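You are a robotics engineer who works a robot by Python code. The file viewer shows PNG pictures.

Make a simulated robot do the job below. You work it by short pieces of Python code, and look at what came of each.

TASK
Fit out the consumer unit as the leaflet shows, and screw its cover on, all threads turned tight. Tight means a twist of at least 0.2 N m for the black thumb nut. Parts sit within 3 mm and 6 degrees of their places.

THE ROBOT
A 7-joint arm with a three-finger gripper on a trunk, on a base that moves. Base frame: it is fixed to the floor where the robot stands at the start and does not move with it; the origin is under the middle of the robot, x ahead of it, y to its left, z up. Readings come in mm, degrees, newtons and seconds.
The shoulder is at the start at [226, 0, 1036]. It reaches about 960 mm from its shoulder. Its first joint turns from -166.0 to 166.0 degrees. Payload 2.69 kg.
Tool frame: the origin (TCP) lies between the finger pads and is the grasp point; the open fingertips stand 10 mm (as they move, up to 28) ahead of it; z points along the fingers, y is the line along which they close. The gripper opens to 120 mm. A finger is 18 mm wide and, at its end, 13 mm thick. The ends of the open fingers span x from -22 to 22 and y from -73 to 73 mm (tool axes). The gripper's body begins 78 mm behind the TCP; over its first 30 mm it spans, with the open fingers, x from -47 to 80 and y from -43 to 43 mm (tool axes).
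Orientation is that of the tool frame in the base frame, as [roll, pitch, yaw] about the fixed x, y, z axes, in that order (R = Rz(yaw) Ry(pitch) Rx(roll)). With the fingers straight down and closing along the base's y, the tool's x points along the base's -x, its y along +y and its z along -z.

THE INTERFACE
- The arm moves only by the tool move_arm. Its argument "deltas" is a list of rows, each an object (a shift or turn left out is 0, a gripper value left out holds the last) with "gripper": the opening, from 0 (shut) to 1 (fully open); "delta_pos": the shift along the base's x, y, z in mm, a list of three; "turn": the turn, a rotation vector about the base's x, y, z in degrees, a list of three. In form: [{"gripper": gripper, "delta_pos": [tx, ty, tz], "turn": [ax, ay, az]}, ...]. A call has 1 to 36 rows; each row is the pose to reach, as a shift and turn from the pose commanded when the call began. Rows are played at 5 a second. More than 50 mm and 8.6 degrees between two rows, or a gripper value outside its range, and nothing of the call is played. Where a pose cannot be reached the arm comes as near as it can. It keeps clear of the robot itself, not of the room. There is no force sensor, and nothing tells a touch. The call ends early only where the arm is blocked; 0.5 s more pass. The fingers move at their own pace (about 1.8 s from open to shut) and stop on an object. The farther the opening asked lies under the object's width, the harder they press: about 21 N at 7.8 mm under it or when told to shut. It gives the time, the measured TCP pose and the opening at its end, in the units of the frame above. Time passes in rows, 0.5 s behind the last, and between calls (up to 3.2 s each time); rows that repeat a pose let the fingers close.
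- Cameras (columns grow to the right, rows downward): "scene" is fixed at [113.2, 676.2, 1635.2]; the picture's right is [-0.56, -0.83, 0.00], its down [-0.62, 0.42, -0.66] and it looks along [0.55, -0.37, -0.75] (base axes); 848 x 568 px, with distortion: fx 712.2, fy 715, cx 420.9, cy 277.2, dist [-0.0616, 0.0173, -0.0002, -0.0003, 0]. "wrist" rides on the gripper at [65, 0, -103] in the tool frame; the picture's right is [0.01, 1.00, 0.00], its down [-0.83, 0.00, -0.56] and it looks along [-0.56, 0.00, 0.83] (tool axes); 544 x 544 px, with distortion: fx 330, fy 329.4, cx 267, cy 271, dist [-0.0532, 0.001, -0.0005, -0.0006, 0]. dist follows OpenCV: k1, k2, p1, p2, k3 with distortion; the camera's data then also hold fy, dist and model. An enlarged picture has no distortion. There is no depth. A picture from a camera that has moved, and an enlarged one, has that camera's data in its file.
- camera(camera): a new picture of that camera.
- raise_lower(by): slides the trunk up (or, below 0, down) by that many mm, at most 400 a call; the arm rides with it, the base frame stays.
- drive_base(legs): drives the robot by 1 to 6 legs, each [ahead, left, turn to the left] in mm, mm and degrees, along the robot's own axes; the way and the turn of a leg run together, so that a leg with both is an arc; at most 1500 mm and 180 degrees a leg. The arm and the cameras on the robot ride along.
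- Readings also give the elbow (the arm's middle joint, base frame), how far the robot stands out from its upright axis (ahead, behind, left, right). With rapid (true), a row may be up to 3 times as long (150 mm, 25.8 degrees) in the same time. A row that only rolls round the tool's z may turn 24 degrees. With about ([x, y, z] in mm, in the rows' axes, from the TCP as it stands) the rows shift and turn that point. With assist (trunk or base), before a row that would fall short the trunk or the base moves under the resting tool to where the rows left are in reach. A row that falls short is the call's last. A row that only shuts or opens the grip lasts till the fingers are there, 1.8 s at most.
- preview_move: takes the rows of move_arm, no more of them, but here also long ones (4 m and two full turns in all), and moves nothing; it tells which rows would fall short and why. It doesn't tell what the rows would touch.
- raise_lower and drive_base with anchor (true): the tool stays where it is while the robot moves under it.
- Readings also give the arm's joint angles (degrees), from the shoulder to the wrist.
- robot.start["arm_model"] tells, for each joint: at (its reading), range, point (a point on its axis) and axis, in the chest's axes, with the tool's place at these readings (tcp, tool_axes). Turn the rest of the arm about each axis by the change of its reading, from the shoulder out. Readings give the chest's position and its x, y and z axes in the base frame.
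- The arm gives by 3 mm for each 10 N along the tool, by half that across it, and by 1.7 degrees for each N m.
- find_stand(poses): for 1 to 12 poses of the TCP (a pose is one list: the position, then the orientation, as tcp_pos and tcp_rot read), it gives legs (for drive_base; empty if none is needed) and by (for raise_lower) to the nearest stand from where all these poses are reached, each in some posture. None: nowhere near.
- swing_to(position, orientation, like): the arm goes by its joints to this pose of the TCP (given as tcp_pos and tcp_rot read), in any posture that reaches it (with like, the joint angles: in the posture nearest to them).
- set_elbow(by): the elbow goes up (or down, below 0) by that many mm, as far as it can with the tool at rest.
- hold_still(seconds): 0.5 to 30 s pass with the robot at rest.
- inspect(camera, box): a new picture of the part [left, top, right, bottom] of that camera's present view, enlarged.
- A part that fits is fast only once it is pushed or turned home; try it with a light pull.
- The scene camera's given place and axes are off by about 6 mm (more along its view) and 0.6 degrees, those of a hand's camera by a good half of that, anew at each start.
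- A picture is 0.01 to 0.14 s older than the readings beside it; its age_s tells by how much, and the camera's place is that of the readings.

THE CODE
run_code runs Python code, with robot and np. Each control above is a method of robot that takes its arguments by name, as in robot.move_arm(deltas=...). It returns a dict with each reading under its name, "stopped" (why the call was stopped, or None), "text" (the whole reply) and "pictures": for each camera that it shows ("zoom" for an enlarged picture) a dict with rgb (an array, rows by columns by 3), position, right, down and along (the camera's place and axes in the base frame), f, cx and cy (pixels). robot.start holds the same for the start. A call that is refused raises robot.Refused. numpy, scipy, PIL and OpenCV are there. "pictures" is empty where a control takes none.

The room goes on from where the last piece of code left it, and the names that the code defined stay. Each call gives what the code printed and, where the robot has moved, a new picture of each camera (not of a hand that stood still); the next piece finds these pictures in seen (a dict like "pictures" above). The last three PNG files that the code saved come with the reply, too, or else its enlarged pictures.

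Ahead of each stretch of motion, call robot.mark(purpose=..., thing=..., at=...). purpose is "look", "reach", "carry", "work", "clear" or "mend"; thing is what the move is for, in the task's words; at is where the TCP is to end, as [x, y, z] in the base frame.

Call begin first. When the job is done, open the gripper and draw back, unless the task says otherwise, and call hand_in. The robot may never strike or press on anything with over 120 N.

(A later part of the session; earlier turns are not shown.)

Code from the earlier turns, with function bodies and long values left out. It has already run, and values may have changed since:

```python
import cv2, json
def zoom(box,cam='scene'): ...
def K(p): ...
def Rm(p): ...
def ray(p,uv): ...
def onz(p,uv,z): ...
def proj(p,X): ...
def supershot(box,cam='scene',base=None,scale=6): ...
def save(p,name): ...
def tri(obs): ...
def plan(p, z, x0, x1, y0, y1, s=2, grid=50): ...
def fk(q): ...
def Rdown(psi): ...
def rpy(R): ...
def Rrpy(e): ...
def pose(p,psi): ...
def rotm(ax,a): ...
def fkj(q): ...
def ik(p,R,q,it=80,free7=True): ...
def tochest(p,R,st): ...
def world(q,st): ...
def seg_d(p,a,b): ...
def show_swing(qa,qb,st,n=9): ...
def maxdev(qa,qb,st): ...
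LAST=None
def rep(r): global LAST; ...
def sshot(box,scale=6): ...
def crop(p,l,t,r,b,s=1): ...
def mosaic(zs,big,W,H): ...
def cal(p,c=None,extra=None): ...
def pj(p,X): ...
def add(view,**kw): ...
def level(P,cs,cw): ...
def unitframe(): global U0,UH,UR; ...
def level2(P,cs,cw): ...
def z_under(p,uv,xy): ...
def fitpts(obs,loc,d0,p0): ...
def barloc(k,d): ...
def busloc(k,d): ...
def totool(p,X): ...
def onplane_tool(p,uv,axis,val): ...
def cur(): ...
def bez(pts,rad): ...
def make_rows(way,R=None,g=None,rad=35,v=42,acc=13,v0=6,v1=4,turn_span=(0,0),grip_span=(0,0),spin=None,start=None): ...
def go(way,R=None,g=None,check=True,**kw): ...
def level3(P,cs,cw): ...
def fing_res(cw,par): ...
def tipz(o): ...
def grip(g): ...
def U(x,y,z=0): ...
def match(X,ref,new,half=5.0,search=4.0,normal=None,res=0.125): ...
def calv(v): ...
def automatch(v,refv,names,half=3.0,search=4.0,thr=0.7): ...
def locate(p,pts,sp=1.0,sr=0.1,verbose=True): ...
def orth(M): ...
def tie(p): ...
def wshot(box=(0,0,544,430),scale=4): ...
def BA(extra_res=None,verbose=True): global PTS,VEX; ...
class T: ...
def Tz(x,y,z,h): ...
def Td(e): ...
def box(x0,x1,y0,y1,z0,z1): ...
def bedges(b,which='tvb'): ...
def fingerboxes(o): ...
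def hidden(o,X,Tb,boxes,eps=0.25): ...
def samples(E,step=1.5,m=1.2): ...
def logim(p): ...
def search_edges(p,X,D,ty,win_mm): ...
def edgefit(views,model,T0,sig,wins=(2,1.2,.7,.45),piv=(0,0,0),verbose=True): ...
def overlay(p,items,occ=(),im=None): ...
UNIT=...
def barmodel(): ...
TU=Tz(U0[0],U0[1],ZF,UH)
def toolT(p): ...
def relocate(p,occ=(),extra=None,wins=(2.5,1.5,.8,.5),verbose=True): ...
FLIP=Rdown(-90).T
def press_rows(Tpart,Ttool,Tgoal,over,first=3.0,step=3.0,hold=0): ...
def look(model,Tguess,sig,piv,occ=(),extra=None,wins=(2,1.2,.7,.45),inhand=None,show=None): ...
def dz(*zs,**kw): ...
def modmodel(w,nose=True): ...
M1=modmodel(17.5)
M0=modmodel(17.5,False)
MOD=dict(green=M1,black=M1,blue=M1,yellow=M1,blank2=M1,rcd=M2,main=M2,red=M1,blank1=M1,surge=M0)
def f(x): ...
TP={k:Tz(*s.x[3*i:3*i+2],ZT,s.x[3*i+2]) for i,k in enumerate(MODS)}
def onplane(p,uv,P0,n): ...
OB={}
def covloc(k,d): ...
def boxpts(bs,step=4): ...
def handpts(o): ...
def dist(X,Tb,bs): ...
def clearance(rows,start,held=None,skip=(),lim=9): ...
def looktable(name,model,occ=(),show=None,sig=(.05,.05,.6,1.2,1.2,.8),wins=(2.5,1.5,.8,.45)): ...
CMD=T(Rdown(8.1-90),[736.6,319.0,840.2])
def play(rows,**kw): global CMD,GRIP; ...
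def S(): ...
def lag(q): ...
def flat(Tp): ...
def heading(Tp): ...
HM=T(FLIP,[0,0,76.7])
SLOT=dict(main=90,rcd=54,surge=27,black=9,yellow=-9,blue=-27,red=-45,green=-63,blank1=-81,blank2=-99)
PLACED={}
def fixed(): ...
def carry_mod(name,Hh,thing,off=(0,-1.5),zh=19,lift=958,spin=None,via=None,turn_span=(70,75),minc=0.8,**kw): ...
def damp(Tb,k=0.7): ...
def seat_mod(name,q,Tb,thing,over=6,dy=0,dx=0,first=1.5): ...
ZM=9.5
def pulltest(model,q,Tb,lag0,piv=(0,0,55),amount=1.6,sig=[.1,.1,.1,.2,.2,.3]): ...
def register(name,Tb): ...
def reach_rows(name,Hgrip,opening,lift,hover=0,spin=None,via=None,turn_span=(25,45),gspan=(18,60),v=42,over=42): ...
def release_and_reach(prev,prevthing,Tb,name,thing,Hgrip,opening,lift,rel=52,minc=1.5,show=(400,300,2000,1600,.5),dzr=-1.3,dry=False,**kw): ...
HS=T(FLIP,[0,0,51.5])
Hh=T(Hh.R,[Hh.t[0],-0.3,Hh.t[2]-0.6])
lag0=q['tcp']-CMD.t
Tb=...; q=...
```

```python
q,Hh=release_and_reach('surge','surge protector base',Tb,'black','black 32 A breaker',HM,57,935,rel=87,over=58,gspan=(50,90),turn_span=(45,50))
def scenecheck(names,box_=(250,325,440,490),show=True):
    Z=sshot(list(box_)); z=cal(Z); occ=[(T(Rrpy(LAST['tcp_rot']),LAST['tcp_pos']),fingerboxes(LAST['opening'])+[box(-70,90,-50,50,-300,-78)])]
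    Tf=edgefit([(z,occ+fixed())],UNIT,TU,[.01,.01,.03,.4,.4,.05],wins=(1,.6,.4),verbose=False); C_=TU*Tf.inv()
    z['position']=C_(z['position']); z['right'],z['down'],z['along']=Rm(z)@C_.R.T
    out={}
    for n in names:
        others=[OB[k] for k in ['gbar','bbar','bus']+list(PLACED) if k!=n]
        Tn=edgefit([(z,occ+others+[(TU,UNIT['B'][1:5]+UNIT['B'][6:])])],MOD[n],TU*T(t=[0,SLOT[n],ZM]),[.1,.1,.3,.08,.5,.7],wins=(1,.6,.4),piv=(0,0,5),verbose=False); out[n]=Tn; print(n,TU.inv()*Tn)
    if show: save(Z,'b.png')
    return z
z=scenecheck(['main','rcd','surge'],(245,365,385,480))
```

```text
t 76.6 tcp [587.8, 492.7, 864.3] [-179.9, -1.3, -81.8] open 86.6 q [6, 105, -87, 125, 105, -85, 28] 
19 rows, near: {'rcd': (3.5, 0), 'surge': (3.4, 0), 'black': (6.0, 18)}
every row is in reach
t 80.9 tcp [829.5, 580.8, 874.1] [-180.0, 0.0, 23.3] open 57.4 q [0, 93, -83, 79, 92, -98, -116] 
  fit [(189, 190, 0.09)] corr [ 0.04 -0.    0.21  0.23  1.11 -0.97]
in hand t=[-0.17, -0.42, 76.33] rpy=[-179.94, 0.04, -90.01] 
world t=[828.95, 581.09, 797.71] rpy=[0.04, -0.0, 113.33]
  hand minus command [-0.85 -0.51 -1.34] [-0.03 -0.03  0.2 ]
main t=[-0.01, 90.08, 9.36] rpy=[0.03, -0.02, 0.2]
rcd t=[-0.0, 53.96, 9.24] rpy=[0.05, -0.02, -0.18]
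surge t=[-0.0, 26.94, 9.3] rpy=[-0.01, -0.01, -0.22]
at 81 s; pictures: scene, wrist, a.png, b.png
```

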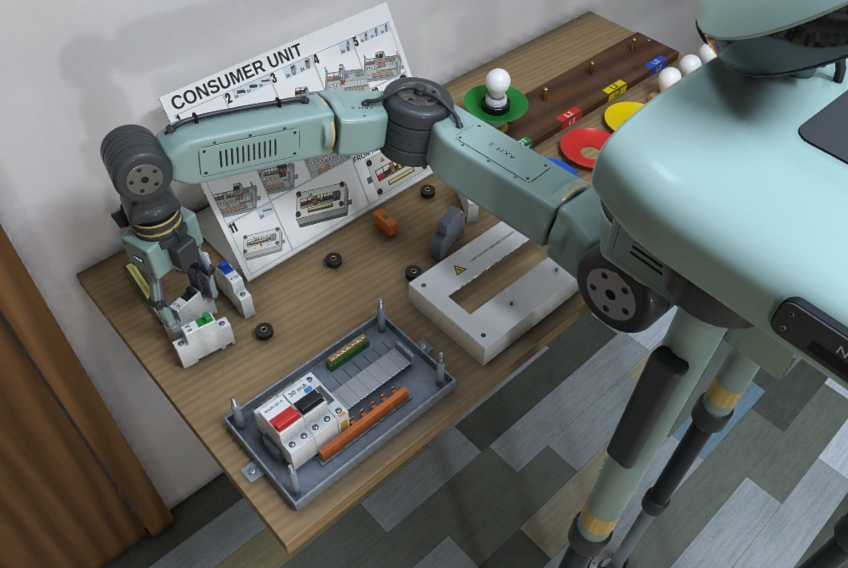

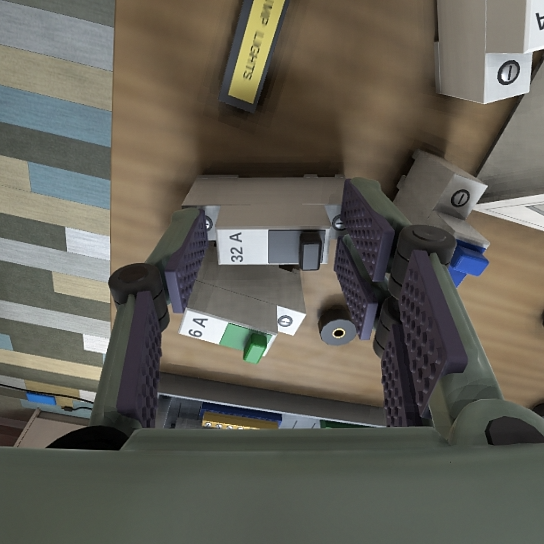

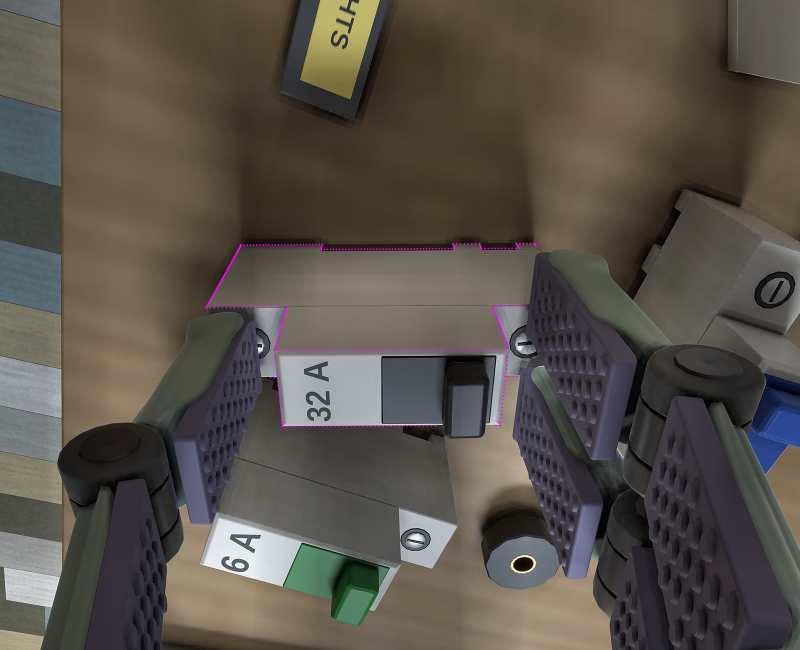

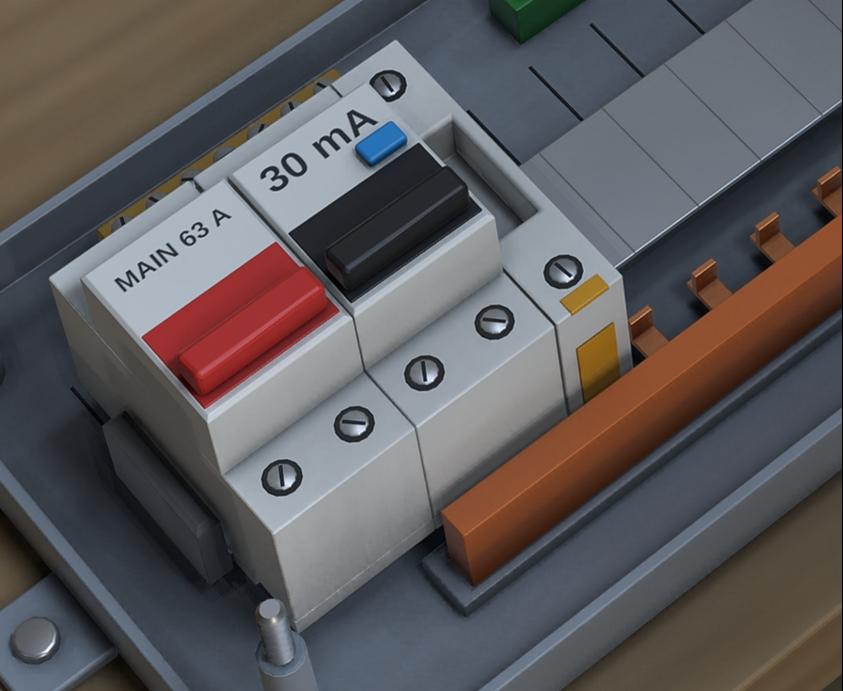

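```python
def grab_and_carry(name,Hh,thing,w=45,**kw):
    grip(0); assert w-2<LAST['opening']<w+1.5
    Hh=T(Hh.R,[Hh.t[0],-0.3,Hh.t[2]-0.3])
    kw={**dict(off=(-1.3,-2.2),zh=18.5,lift=950,turn_span=(65,85)),**kw}
    return carry_mod(name,Hh,thing,**kw)
def seat_and_try(name,q,Tb,thing,over=5.2,dy=0,dx=0,first=1.5,pull=1.7):
    Hh=toolT(q).inv()*Tb
    robot.mark(purpose='work',thing=thing,at=(TU*T(t=[0,SLOT[name],ZM])*Hh.inv()).t.round().tolist())
    rows=press_rows(damp(Tb,0.6),toolT(q),TU*T(t=[dx,SLOT[name]+dy,ZM]),over,first=first,step=2.6,hold=1)
    e=rows[-1]; rows+=[dict(e,delta_pos=(np.array(e['delta_pos'])+[0,0,z]).tolist()) for z in(over*.6,over,over+pull,over+pull)]
    l0=(q['tcp']-CMD.t)[2]; play(rows)
    q,Tb=look(MOD[name],None,[.7,.5,.5,.5,.7,.7],(0,0,55),inhand=Hh,occ=fixed(),show=(500,300,1900,1500,.35)); lag(q)
    held=l0-(q['tcp']-CMD.t)[2]; zz=(TU.inv()*Tb).t[2]; ok=held>0.9 and abs(zz-ZM)<0.8
    print('pull stretch',round(held,2),'z',round(zz,2),'FAST' if ok else 'NOT SURE'); return q,Tb,ok
q,Tb=grab_and_carry('black',Hh,'black 32 A breaker')
def sane(name,Tb):
    e=TU.inv()*Tb; return abs(e.t[0])<3 and abs(e.t[1]-SLOT[name])<4 and 16<e.t[2]<21 and np.abs(rpy(e.R)).max()<2
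if sane('black',Tb): q,Tb,ok=seat_and_try('black',q,Tb,'black 32 A breaker')
```

```text
t 81.9 tcp [829.7, 580.8, 874.0] [-180.0, 0.0, 23.1] open 44.9 q [0, 93, -83, 79, 92, -98, -116] 
20 rows, near: {'surge': (2.8, 19), 'bus': (2.7, 19), 'unit': (3.2, 19)}
t 86.6 tcp [588.4, 471.3, 896.2] [-180.0, -0.2, -81.9] open 44.9 q [11, 107, -80, 128, 109, -87, 27] 
  fit [(572, 576, 0.06)] corr [ 0.   -0.01 -0.04 -0.52 -0.39  0.23]
  hand at t=[589.41, 472.03, 895.99] rpy=[179.94, -0.23, -81.85]
  fit [(125, 126, 0.06)] corr [-0.75  0.08 -0.29  0.19  0.91  0.36]
in hand t=[-0.36, -0.42, 75.66] rpy=[179.3, -0.04, -89.72] 
in unit t=[-1.07, 7.43, 18.5] rpy=[-0.93, 0.09, -0.31]
  hand minus command [ 0.03  0.69 -0.37] [-0.17 -0.01 -0.02]
t 89.1 tcp [590.9, 472.5, 888.7] [179.9, 0.6, -81.3] open 44.9 q [11, 106, -81, 129, 107, -86, 27] 
  fit [(555, 560, 0.06)] corr [ 0.03 -0.02 -0.06  0.36  0.25  0.84]
  hand at t=[590.44, 473.09, 887.8] rpy=[179.89, 0.56, -81.33]
  fit [(126, 126, 0.05)] corr [-0.49  0.17  0.24  0.02 -0.2   0.57]
in hand t=[0.3, -0.27, 75.09] rpy=[178.81, -0.21, -89.96] 
in unit t=[-0.13, 8.72, 10.88] rpy=[-0.62, 0.33, 0.46]
  hand minus command [ 0.19  0.78 -1.26] [0.05 0.14 0.2 ]
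pull stretch 0.9 z 10.88 NOT SURE
at 89 s; pictures: scene, wrist, a.png
```

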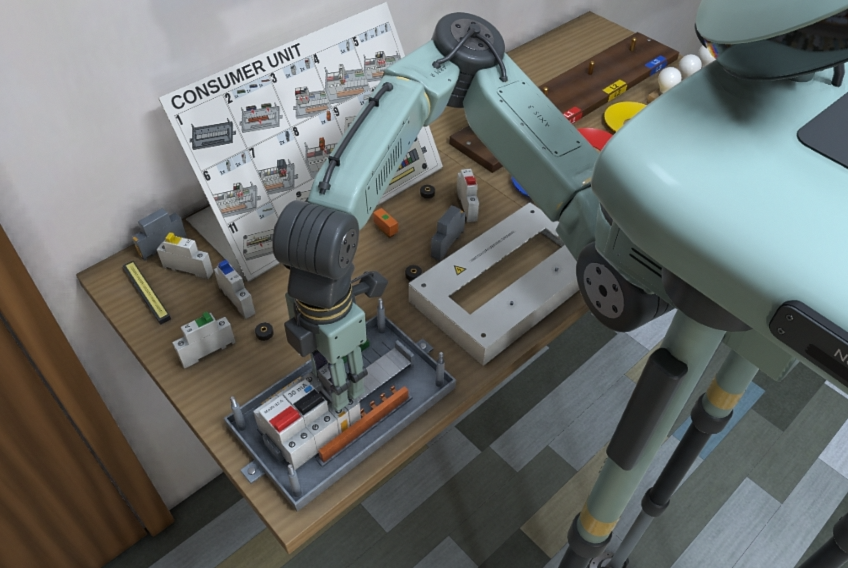

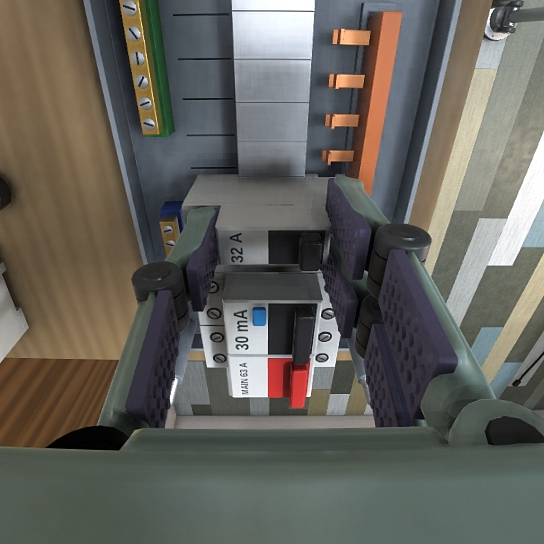

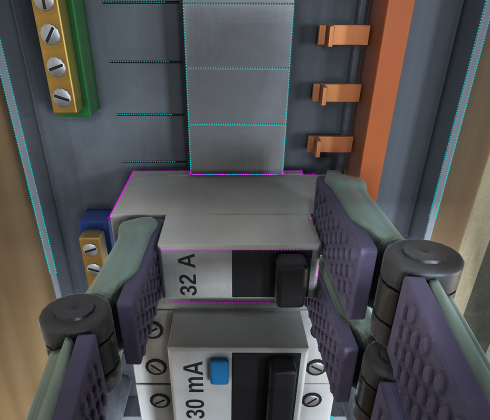

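```python
z=scenecheck(['surge'],(300,370,385,445),show=False)
occ=[(toolT(q),fingerboxes(45)+[box(-47,47,-43,43,-300,-78)])]+fixed()
Tn=edgefit([(z,occ),(q,[(toolT(q),fingerboxes(45))]+fixed())],M1,TU*T(t=[0,9,10]),[.5,.3,.5,.3,.7,1.5],wins=(1.5,1,.6,.4),piv=(0,0,30)); print(TU.inv()*Tn, toolT(q).inv()*Tn)
save(cv2.resize(z['rgb'],None,fx=2,fy=2,interpolation=cv2.INTER_CUBIC),'b.png')
save(overlay(q,[(M1,Tn,(255,0,255))],[(toolT(q),fingerboxes(45))])[750:1350,780:1600],'a.png')
```

```text
surge t=[0.02, 27.18, 10.3] rpy=[-0.02, 0.03, -0.26]
  fit [(68, 68, 0.1), (126, 126, 0.08)] corr [-0.45  0.02  0.14  0.    0.07  1.04]
t=[-0.01, 8.83, 11.04] rpy=[-0.45, 0.02, 0.14] t=[0.2, -0.4, 74.93] rpy=[178.98, 0.1, -89.64]
at 89 s; pictures: b.png, a.png
```

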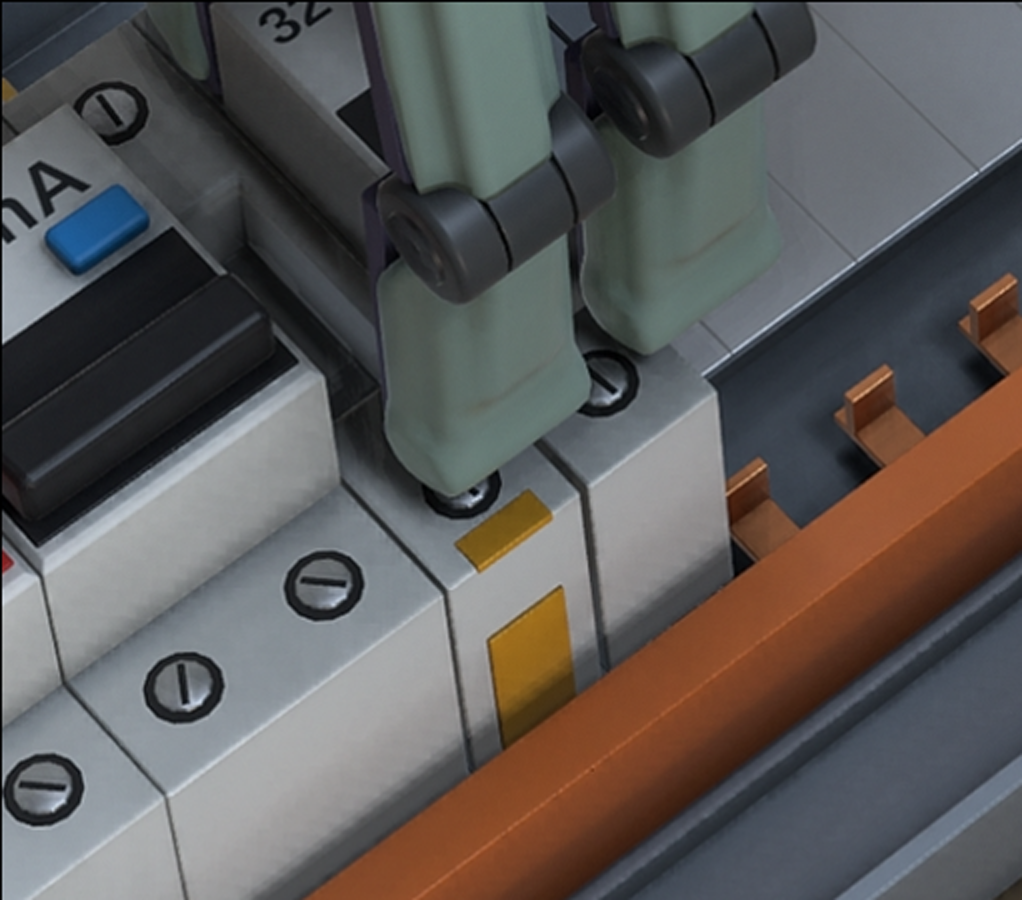

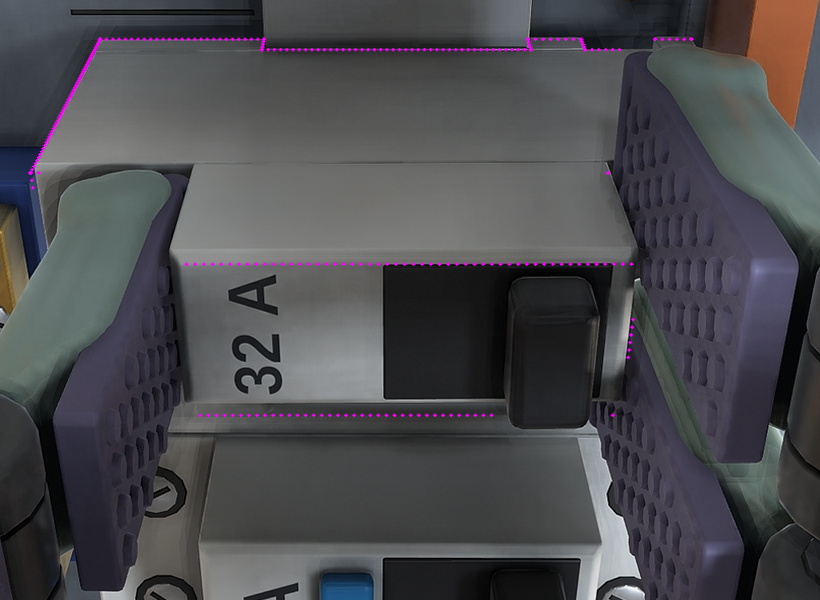

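```python
Tn=TU*T(t=[0,9,9.4]); qi=dict(q); Ti=Tn.inv(); qi['position']=Ti(q['position']); qi['right'],qi['down'],qi['along']=Rm(q)@Ti.R.T
off=np.array([780,750])
print('top',onz(qi,np.array([(184,263),(384,265),(612,265),(384,399),(192,402),(630,263)])+off,65).round(2))
print('side',onplane(qi,np.array([(171,250),(637,250),(194,163),(606,162),(35,163),(100,50),(263,50),(528,50),(102,39),(584,39),(654,39),(694,39)])+off,np.array([0,-8.8,0]),np.array([0,1.,0])).round(2))
def modmodel(w,nose=True,patch=True):
    h=w/2; body=box(-40,40,-h,h,5.7,44); ns=box(-22.5,22.5,-h,h,44,63.8); ns2=box(-21.5,21.5,-h+1,h-1,44,65)
    feet=[box(17.8,40,-h,h,0,5.7),box(-25,-17.8,-h,h,0,5.7),box(-40,-35,-h,h,0,5.7)]; E=[]; c=1.2
    for s in(-1,1):
        y=s*(h-0.1)
        segs=[((39.9,0),(39.9,43.8)),((-39.9,0),(-39.9,43.8)),((39.9,.1),(17.8,.1)),((17.8,5.7),(-17.8,5.7)),((-17.8,.1),(-25,.1)),((-25,5.7),(-35,5.7)),((-35,.1),(-39.9,.1))]+[((x,0),(x,5.7)) for x in(17.8,-17.8,-25,-35)]
        segs+=[((39.9,43.8),(22.5,43.8)),((-39.9,43.8),(-22.5,43.8)),((21,65-c),(-21,65-c))] if nose else [((39.9,43.8),(-39.9,43.8))]
        E+=[((a[0],y,a[1]),(b[0],y,b[1]),0) for a,b in segs]
        if nose:
            E+=[((21,s*(h-c),65),(-21,s*(h-c),65),0),((22,s*h,44),(-22,s*h,44),2)]
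            E+=[((x*22.4,s*(h-.3),44),(x*22.4,s*(h-.3),63.5),0) for x in(-1,1)]
    for x,z in [(39.9,0),(39.9,43.8),(-39.9,43.8),(-39.9,0)]+([(22.5-c,65),(-22.5+c,65)] if nose else []): E.append(((x,-h+1,z),(x,h-1,z),0))
    return dict(B=[body]+feet+([ns,ns2]+([box(-20,-9,-h+2,h-2,65,72)] if patch else []) if nose else []),E=E)
for w in(17.5,17.7):
    M1=modmodel(w); Tn2=edgefit([(q,[(toolT(q),fingerboxes(45))]+fixed())],M1,TU*T(t=[0,9,9.8]),[.5,.3,.5,.3,.7,1],wins=(.8,.6,.4),piv=(0,0,50)); print(TU.inv()*Tn2, toolT(q).inv()*Tn2)
save(overlay(q,[(M1,Tn2,(255,0,255))],[(toolT(q),fingerboxes(45))])[750:1350,780:1600],'a.png')
```

```text
top [[ 21.1   -7.56  65.  ]
 [  1.93  -7.39  65.  ]
 [-19.97  -7.43  65.  ]
 [  1.84   7.96  65.  ]
 [ 21.55   8.36  65.  ]
 [-21.67  -7.65  65.  ]]
side [[ 22.28  -8.8   64.72]
 [-22.29  -8.8   64.54]
 [ 22.43  -8.8   43.86]
 [-22.39  -8.8   43.36]
 [ 39.66  -8.8   43.94]
 [ 39.03  -8.8    6.54]
 [ 17.56  -8.8    6.38]
 [-17.46  -8.8    6.14]
 [ 39.54  -8.8    2.02]
 [-25.48  -8.8    1.54]
 [-34.96  -8.8    1.47]
 [-40.38  -8.8    1.43]]
  fit [(187, 212, 0.07)] corr [-0.14  0.16  0.39 -0.18 -0.36  0.21]
t=[-0.31, 8.52, 10.01] rpy=[-0.14, 0.16, 0.39] t=[0.52, -0.09, 75.95] rpy=[179.3, -0.04, -89.89]
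  fit [(196, 208, 0.08)] corr [-0.11  0.15  0.45 -0.17 -0.27  0.23]
t=[-0.29, 8.64, 10.03] rpy=[-0.11, 0.15, 0.45] t=[0.39, -0.11, 75.94] rpy=[179.33, -0.03, -89.95]
at 89 s; pictures: a.png
```

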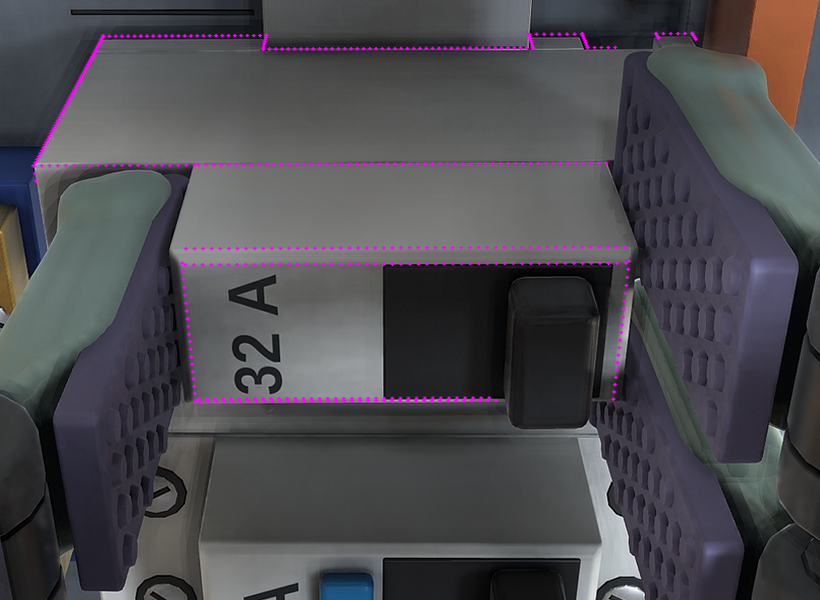

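```python
def modmodel(w,nose=True,patch=True):
    h=w/2; zf=5.4; zb=0.6; body=box(-40,40,-h,h,zf,44); ns=box(-22.5,22.5,-h,h,44,63.8); ns2=box(-21.5,21.5,-h+1,h-1,44,65)
    feet=[box(17.7,40,-h,h,zb,zf),box(-25.3,-17.7,-h,h,zb,zf),box(-40,-35,-h,h,zb,zf)]; E=[]; c=1.05
    for s in(-1,1):
        y=s*(h-0.05)
        segs=[((39.9,zb),(39.9,43.8)),((-39.9,zb),(-39.9,43.8)),((39.9,zb),(17.7,zb)),((17.7,zf),(-17.7,zf)),((-17.7,zb),(-25.3,zb)),((-25.3,zf),(-35,zf)),((-35,zb),(-39.9,zb))]+[((x,zb),(x,zf)) for x in(17.7,-17.7,-25.3,-35)]
        segs+=[((39.9,43.8),(22.5,43.8)),((-39.9,43.8),(-22.5,43.8)),((21,65-c),(-21,65-c))] if nose else [((39.9,43.8),(-39.9,43.8))]
        E+=[((a[0],y,a[1]),(b[0],y,b[1]),0) for a,b in segs]
        if nose:
            E+=[((21,s*(h-c),65),(-21,s*(h-c),65),0),((22,s*h,43.8),(-22,s*h,43.8),2)]
            E+=[((x*22.4,s*(h-.3),44),(x*22.4,s*(h-.3),63.5),0) for x in(-1,1)]
    for x,z in [(39.9,zb),(39.9,43.8),(-39.9,43.8),(-39.9,zb)]+([(22.5-c,65),(-22.5+c,65)] if nose else []): E.append(((x,-h+1,z),(x,h-1,z),0))
    return dict(B=[body]+feet+([ns,ns2]+([box(-20,-9,-h+2,h-2,65,72)] if patch else []) if nose else []),E=E)
M1=modmodel(17.6); MB=modmodel(17.6,patch=False); M2=modmodel(35.6); M0=modmodel(17.6,False)
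MOD=dict(green=M1,black=M1,blue=M1,yellow=M1,blank2=MB,rcd=M2,main=M2,red=M1,blank1=MB,surge=M0)
Tb=edgefit([(q,[(toolT(q),fingerboxes(45))]+fixed())],M1,TU*T(t=[0,9,9.8]),[.5,.3,.5,.3,.7,1],wins=(.8,.6,.4),piv=(0,0,50)); print(TU.inv()*Tb, toolT(q).inv()*Tb)
z0=q['tcp'][2]; Hh=toolT(q).inv()*Tb
dz(1.0,1.0)
q,Tb=look(M1,None,[.1,.1,.1,.1,.1,.1],(0,0,55),inhand=Hh,occ=fixed(),wins=(.6,.4)); lag(q); print('hand rose',q['tcp'][2]-z0)
register('black',Tb)
for nm,kw in dict(yellow=dict(spin=-149.2)).items():
    rows,Tg=reach_rows(nm,HM,57,945,over=62,turn_span=(45,50),**kw); clearance(rows,S()); print(robot.preview_move(deltas=rows[:36])['text'])
```

```text
fit [(197, 200, 0.08)] corr [-0.04  0.05  0.45 -0.09 -0.07  0.02]
t=[-0.13, 8.89, 9.82] rpy=[-0.04, 0.05, 0.45] t=[0.14, -0.28, 76.15] rpy=[179.39, 0.07, -89.95]
t 89.6 tcp [590.9, 472.5, 888.7] [179.9, 0.6, -81.3] open 44.9 q [11, 106, -81, 129, 107, -86, 27] 
  fit [(550, 555, 0.06)] corr [ 0.03 -0.01 -0.06  0.36  0.25  0.85]
  hand at t=[590.44, 473.09, 887.79] rpy=[179.89, 0.57, -81.32]
  fit [(197, 200, 0.08)] corr [-0.    0.    0.02 -0.   -0.01  0.  ]
in hand t=[0.15, -0.27, 76.15] rpy=[179.39, 0.07, -89.97] 
in unit t=[-0.13, 8.89, 9.82] rpy=[-0.05, 0.05, 0.47]
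  hand minus command [ 0.19  0.78 -2.27] [0.05 0.14 0.2 ]
hand rose -0.003084658500029036
24 rows, near: {'rcd': (6.9, 0), 'black': (0.0, 0), 'leaflet': (0.0, 20), 'yellow': (6.0, 23)}
every row is in reach
at 90 s; pictures: scene, wrist, 874_zoom.png, 875_zoom.png, 876_zoom.png
```

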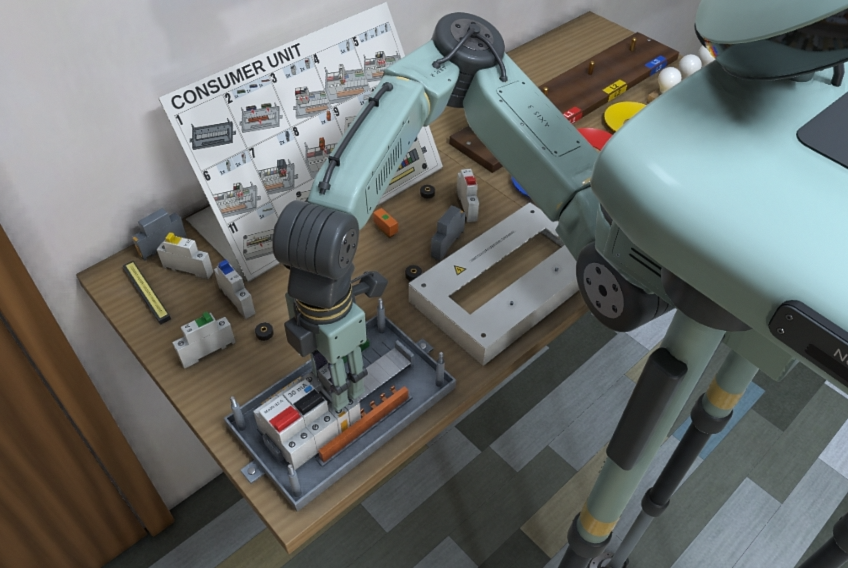

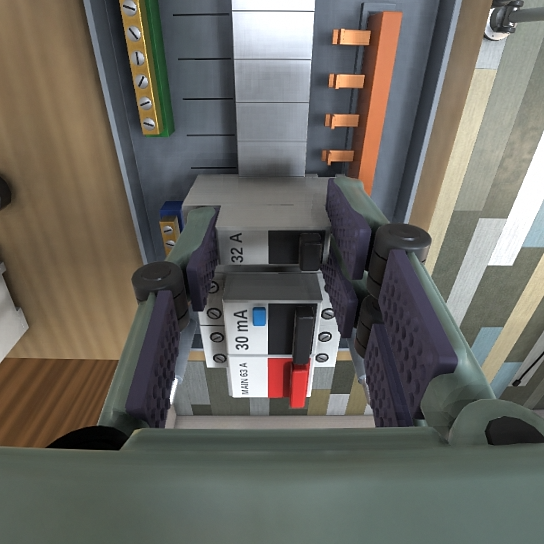

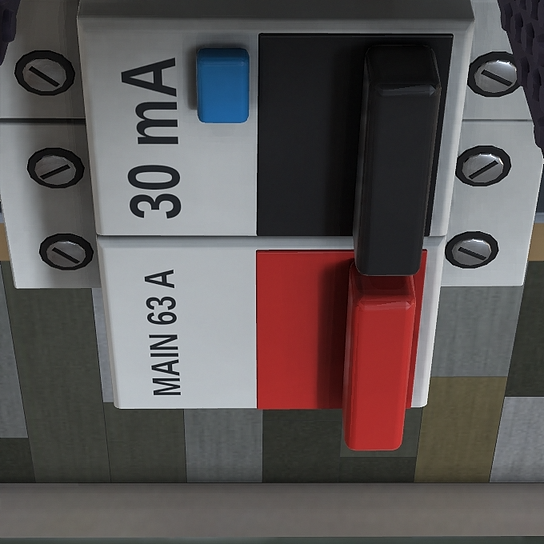

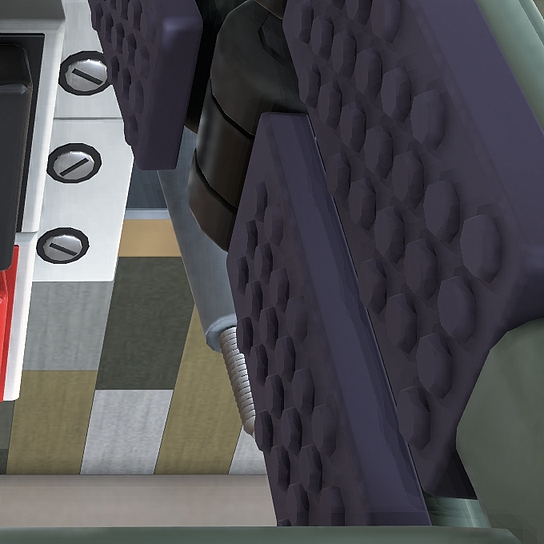

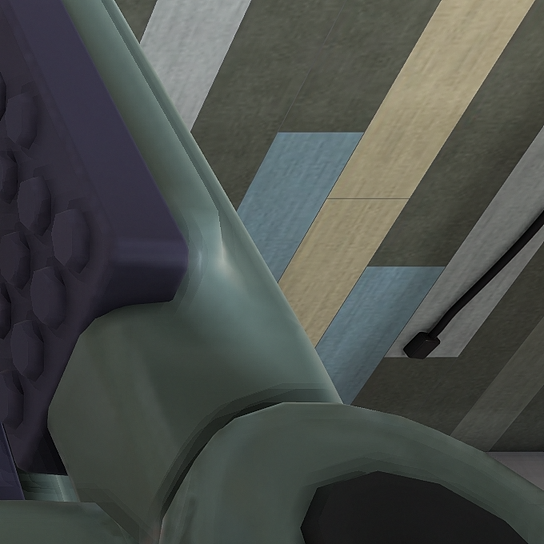

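```python
def leanH(a,zt=50,y0=0.5,o=45):
    # tool in part frame: leaning by a toward the camera side (the part's right)
    R=rotm([1,0,0],np.radians(a))@Rdown(-90); tip=np.array([0,y0,zt]); return T(R,tip-R@[0,0,tipz(o)]).inv()
print(leanH(15).inv())
def reach_rows(name,Hgrip,opening,lift,hover=0,spin=None,via=None,turn_span=(25,45),gspan=(18,60),v=42,over=42,side=(0,0)):
    Tg=TP[name]*Hgrip.inv(); Tg.t=Tg.t+[0,0,hover]
    rows=make_rows([np.r_[CMD.t[:2],lift]]+(via or [])+[Tg.t+[side[0],side[1],over-hover],Tg.t],Tg.R,opening,start=S(),grip_span=gspan,turn_span=turn_span,v=v,v1=2,rad=22,spin=spin)
    return rows,Tg
for a in(12,18):
    rows,Tg=reach_rows('yellow',leanH(a),57,945,over=55,turn_span=(45,70),spin=-149.2,via=[[800,590,950]]); clearance(rows,S(),lim=30,skip=('black',))
print(robot.preview_move(deltas=rows[:36])['text'])
```

```text
t=[0.0, -6.68, 76.8] rpy=[180.0, 15.0, -90.0]
25 rows, near: {'rcd': (6.9, 0), 'surge': (10.6, 0), 'yellow': (5.0, 24), 'leaflet': (12.9, 24), 'blank2': (20.0, 24), 'blue': (25.9, 24)}
25 rows, near: {'rcd': (6.9, 0), 'surge': (10.6, 0), 'yellow': (4.0, 24), 'leaflet': (27.2, 24), 'blank2': (20.3, 24), 'blue': (25.8, 24)}
every row is in reach
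at 90 s; pictures: scene, wrist
```

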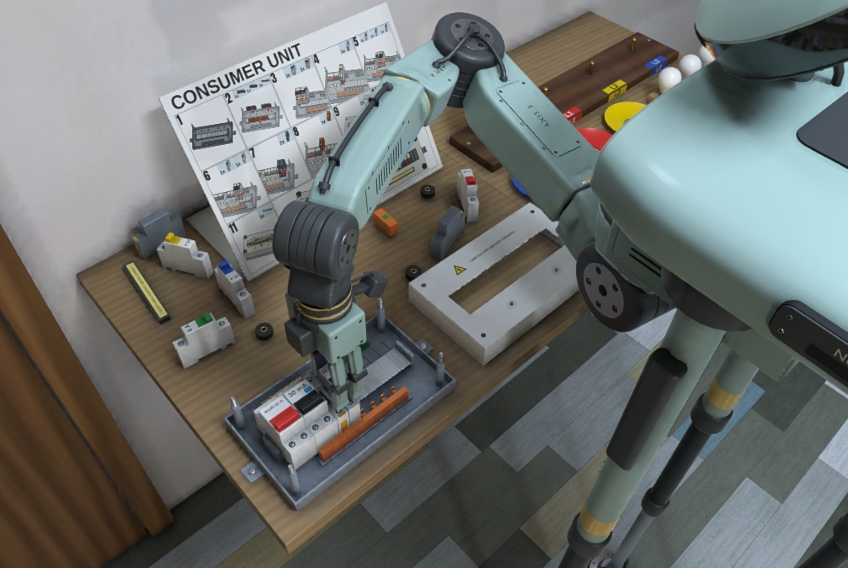

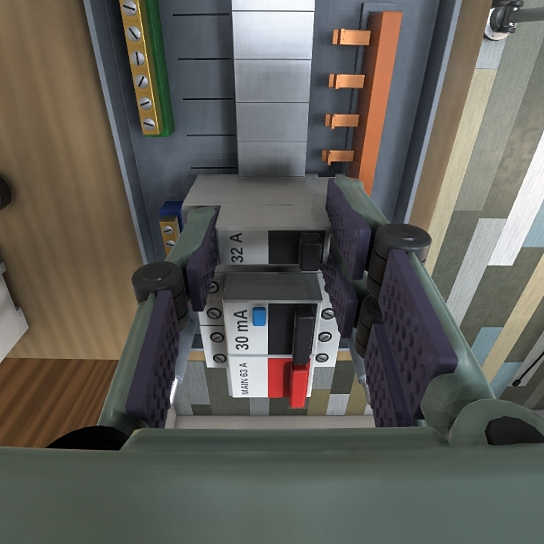

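```python
q,Hh=release_and_reach('black','black 32 A breaker',Tb,'yellow','yellow 25 A breaker',leanH(15),57,945,over=55,turn_span=(45,70),spin=-149.2,via=[[800,580,950]],dzr=-1.7)
z=scenecheck(['rcd','surge','black'],(245,355,395,480),show=False)
```

```text
t 90.4 tcp [590.9, 472.0, 888.8] [179.9, 0.6, -81.3] open 51.9 q [11, 106, -81, 129, 107, -86, 27] 
25 rows, near: {'rcd': (8.2, 0), 'black': (3.1, 0), 'yellow': (4.5, 24)}
every row is in reach
t 95.9 tcp [939.5, 550.1, 875.6] [-179.9, 15.2, 128.9] open 56.3 q [-8, 103, -101, 59, 94, -96, 122] 
  fit [(256, 261, 0.09)] corr [-0.01  0.    0.17 -0.3   1.62 -0.03]
in hand t=[12.26, 0.42, 75.88] rpy=[164.83, -0.2, -90.17] 
world t=[944.99, 544.34, 798.65] rpy=[-0.01, 0.0, -140.88]
  hand minus command [ 0.24 -0.16 -0.38] [-0.22  0.01 -0.05]
rcd t=[-0.01, 54.08, 9.31] rpy=[0.05, -0.06, -0.56]
surge t=[0.0, 27.09, 9.31] rpy=[-0.0, 0.01, 0.01]
black t=[0.02, 8.98, 10.35] rpy=[-0.01, 0.05, 0.3]
at 96 s; pictures: scene, wrist, a.png
```

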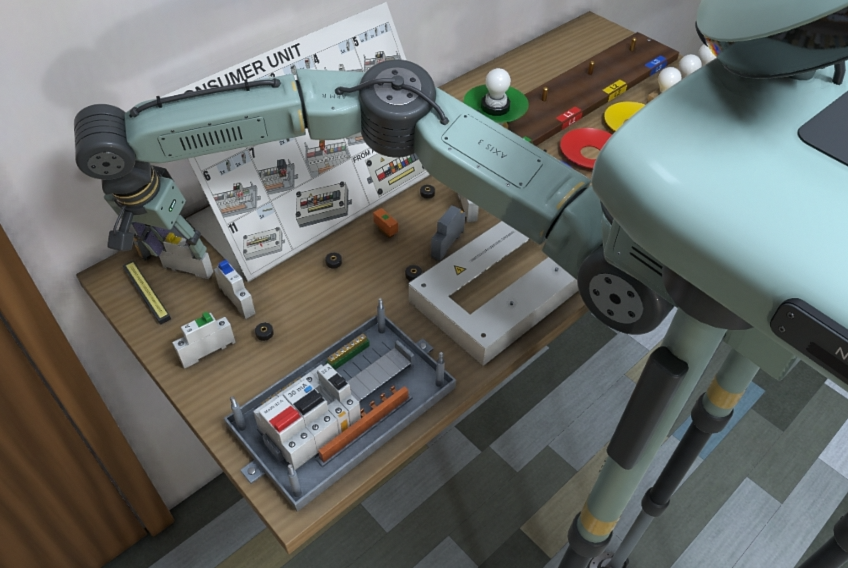

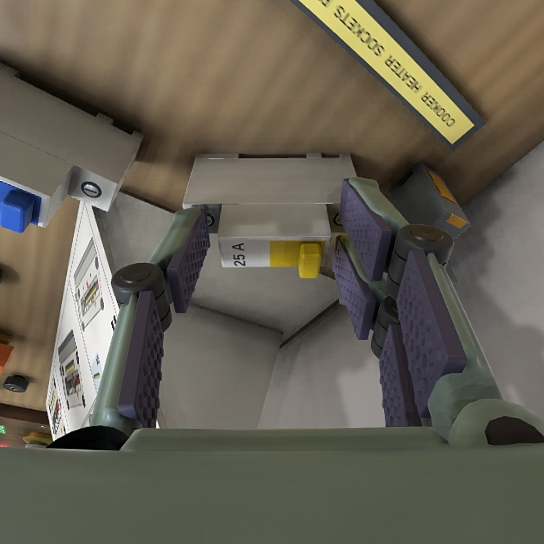

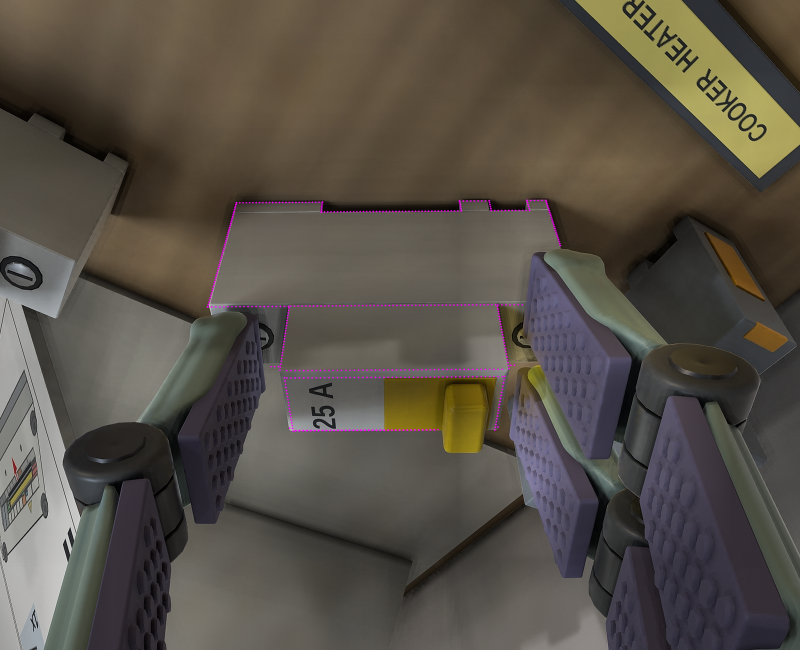

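```python
im=overlay(z,[(MOD[n],TU*T(t=[0,SLOT[n],9.3]),(255,0,255)) for n in('rcd','surge','black')],[OB[k] for k in('main','bus')]+[(TU*T(t=[0,SLOT[n],9.3]),MOD[n]['B']) for n in()])
save(cv2.resize(np.hstack([z['rgb'][30:520,330:760],im[30:520,330:760]]),None,fx=1.6,fy=1.6,interpolation=cv2.INTER_CUBIC),'a.png')
```

```text
at 96 s; pictures: a.png
```

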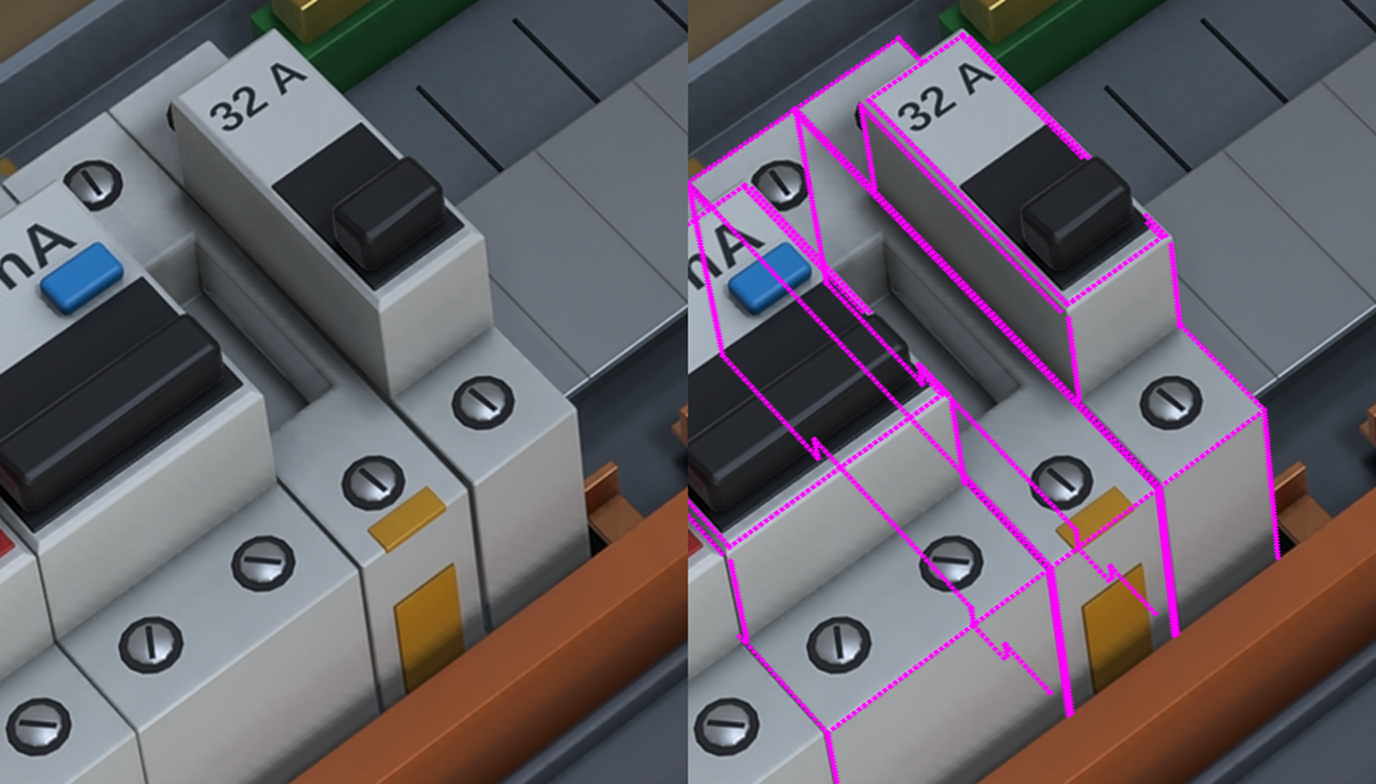

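```python
def carry_mod(name,Hh,thing,off=(0,-1.5),zh=19,lift=958,spin=None,via=None,turn_span=(70,75),minc=0.8,side=(0,0),**kw):
    OB.pop(name,None)
    Tg=TU*T(t=[off[0],SLOT[name]+off[1],zh])*Hh.inv(); top=lift
    way=[np.r_[CMD.t[:2]+side,top+12]]+(via or [])+[np.r_[Tg.t[:2],top+20],Tg.t]
    rows=make_rows(way,Tg.R,start=S(),v=42,turn_span=turn_span,v1=2,rad=22,spin=spin,**kw)
    c=clearance(rows,S(),(Hh,MOD[name]['B']),lim=12)
    t=robot.preview_move(deltas=rows[:36])['text']
    if 'every row is in reach' not in t or min([v[0] for v in c.values()]+[9])<minc: print(t); raise RuntimeError('check')
    robot.mark(purpose='carry',thing=thing,at=(TU*T(t=[0,SLOT[name],ZM])*Hh.inv()).t.round().tolist())
    play(rows)
    q,Tb=look(MOD[name],None,[.35,.35,.4,.4,.3,.35],(0,0,55),inhand=Hh,occ=fixed(),show=(500,300,1900,1500,.4),wins=(.9,.6,.4)); lag(q)
    return q,Tb
def seat_and_try(name,q,Tb,thing,over=5.2,dy=0,dx=0,first=1.5,pull=2.0):
    Hh=toolT(q).inv()*Tb
    robot.mark(purpose='work',thing=thing,at=(TU*T(t=[0,SLOT[name],ZM])*Hh.inv()).t.round().tolist())
    rows=press_rows(damp(Tb,0.7),toolT(q),TU*T(t=[dx,SLOT[name]+dy,ZM]),over,first=first,step=2.6,hold=1)
    e=rows[-1]; rows+=[dict(e,delta_pos=(np.array(e['delta_pos'])+[0,0,z]).tolist()) for z in(over*.6,over,over+pull,over+pull)]
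    l0=(q['tcp']-CMD.t)[2]; play(rows)
    q,Tb=look(MOD[name],None,[.3,.3,.3,.3,.3,.3],(0,0,55),inhand=Hh,occ=fixed(),show=(500,300,1900,1500,.4),wins=(.7,.5,.4)); lag(q)
    held=l0-(q['tcp']-CMD.t)[2]; zz=(TU.inv()*Tb).t[2]; ok=held>1.1 and abs(zz-ZM)<0.8
    print('pull stretch',round(held,2),'z',round(zz,2),'FAST' if ok else 'NOT SURE'); return q,Tb,ok
ZM=9.7
def grab_and_carry(name,Hh,thing,w=45,**kw):
    if LAST['opening']>w+2: grip(0)
    assert w-2<LAST['opening']<w+1.5
    Hh=T(Hh.R,Hh.t+[0,-0.3-Hh([0,0,57])[1],0])
    kw={**dict(off=(-1.3,-2.2),zh=18.5,lift=950,turn_span=(65,85)),**kw}
    return carry_mod(name,Hh,thing,**kw)
q,Tb=grab_and_carry('yellow',Hh,'yellow 25 A breaker',spin=149.1,via=[[800,570,968]],turn_span=(85,88))
if sane('yellow',Tb): q,Tb,ok=seat_and_try('yellow',q,Tb,'yellow 25 A breaker')
```

```text
t 96.9 tcp [939.7, 550.4, 875.6] [-179.9, 15.2, 129.1] open 45.1 q [-8, 103, -101, 59, 94, -96, 122] 
26 rows, near: {'black': (0.6, 22), 'bus': (2.6, 25), 'unit': (3.8, 25)}
every row is in reach
Traceback (most recent call last):
  File "code59", line 30, in <module>
    q,Tb=grab_and_carry('yellow',Hh,'yellow 25 A breaker',spin=149.1,via=[[800,570,968]],turn_span=(85,88))
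         ~~~~~~~~~~~~~~^^^^^^^^^^^^^^^^^^^^^^^^^^^^^^^^^^^^^^^^^^^^^^^^^^^^^^^^^^^^^^^^^^^^^^^^^^^^^^^^^^^^
  File "code59", line 29, in grab_and_carry
    return carry_mod(name,Hh,thing,**kw)
  File "code59", line 9, in carry_mod
    if 'every row is in reach' not in t or min([v[0] for v in c.values()]+[9])<minc: print(t); raise RuntimeError('check')
                                                                                               ^^^^^^^^^^^^^^^^^^^^^^^^^^^
RuntimeError: check
at 97 s; pictures: scene, wrist
```

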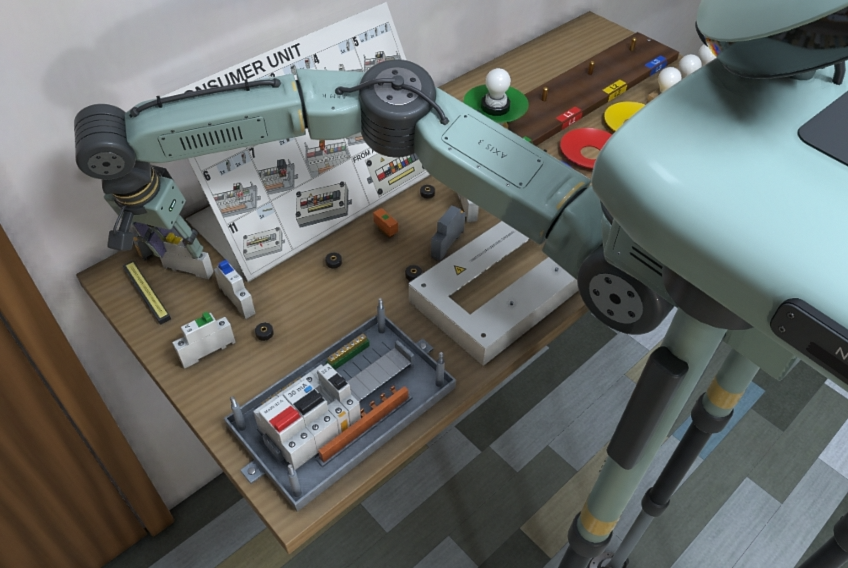

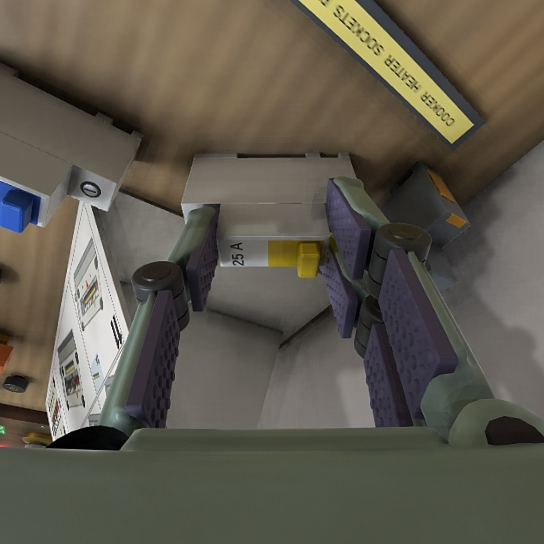

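```python
def carry_mod(name,Hh,thing,off=(0,-1.5),zh=19,lift=958,spin=None,via=None,turn_span=(70,75),minc=0.8,side=(0,0),slant=10,dry=False,**kw):
    OB.pop(name,None)
    Tg=TU*T(t=[off[0],SLOT[name]+off[1],zh])*Hh.inv(); top=lift
    way=[np.r_[CMD.t[:2]+side,top+12]]+(via or [])+[np.r_[(Tg.t+UR@[0,-slant,0])[:2],top+22],Tg.t]
    rows=make_rows(way,Tg.R,start=S(),v=42,turn_span=turn_span,v1=2,rad=22,spin=spin,**kw)
    c=clearance(rows,S(),(Hh,MOD[name]['B']),lim=12)
    t=robot.preview_move(deltas=rows[:36])['text']
    if dry or 'every row is in reach' not in t or min([v[0] for v in c.values()]+[9])<minc: print(t); raise RuntimeError('check')
    robot.mark(purpose='carry',thing=thing,at=(TU*T(t=[0,SLOT[name],ZM])*Hh.inv()).t.round().tolist())
    play(rows)
    q,Tb=look(MOD[name],None,[.35,.35,.4,.4,.3,.35],(0,0,55),inhand=Hh,occ=fixed(),show=(500,300,1900,1500,.4),wins=(.9,.6,.4)); lag(q)
    return q,Tb
q,Tb=grab_and_carry('yellow',Hh,'yellow 25 A breaker',spin=149.1,via=[[800,560,968]],turn_span=(85,88))
if sane('yellow',Tb): q,Tb,ok=seat_and_try('yellow',q,Tb,'yellow 25 A breaker')
```

```text
26 rows, near: {'black': (1.5, 25), 'bus': (2.6, 25), 'unit': (3.8, 25)}
t 102.6 tcp [592.3, 445.4, 897.4] [-179.9, 15.2, -82.0] open 45.1 q [24, 93, -72, 140, 99, -85, 27] 
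  fit [(540, 548, 0.06)] corr [ 0.04  0.02 -0.04 -0.39  0.39  0.93]
  hand at t=[592.85, 445.27, 896.26] rpy=[-179.96, 15.12, -81.93]
  fit [(227, 231, 0.1)] corr [-0.08 -0.03 -0.06  0.01 -0.11 -0.18]
in hand t=[12.48, -0.2, 76.0] rpy=[164.75, -0.15, -90.13] 
in unit t=[-1.56, -11.82, 17.81] rpy=[-0.12, 0.07, 0.04]
  hand minus command [-0.09 -0.39 -0.5 ] [-0.06  0.1   0.1 ]
t 105.1 tcp [594.8, 449.0, 889.0] [-179.9, 15.3, -81.8] open 45.1 q [23, 92, -74, 140, 97, -85, 27] 
  fit [(527, 532, 0.06)] corr [ 0.05 -0.01 -0.02  0.93  1.26  0.28]
  hand at t=[593.88, 448.04, 888.41] rpy=[-179.92, 15.23, -81.72]
  fit [(228, 229, 0.1)] corr [-0.12 -0.03 -0.09 -0.04 -0.05  0.03]
in hand t=[12.63, -0.19, 75.93] rpy=[164.63, -0.1, -90.04] 
in unit t=[-0.14, -9.24, 9.99] rpy=[-0.13, 0.01, 0.15]
  hand minus command [-0.14 -0.51 -2.24] [-0.04  0.12  0.34]
pull stretch 1.74 z 9.99 FAST
at 105 s; pictures: scene, wrist, a.png
```

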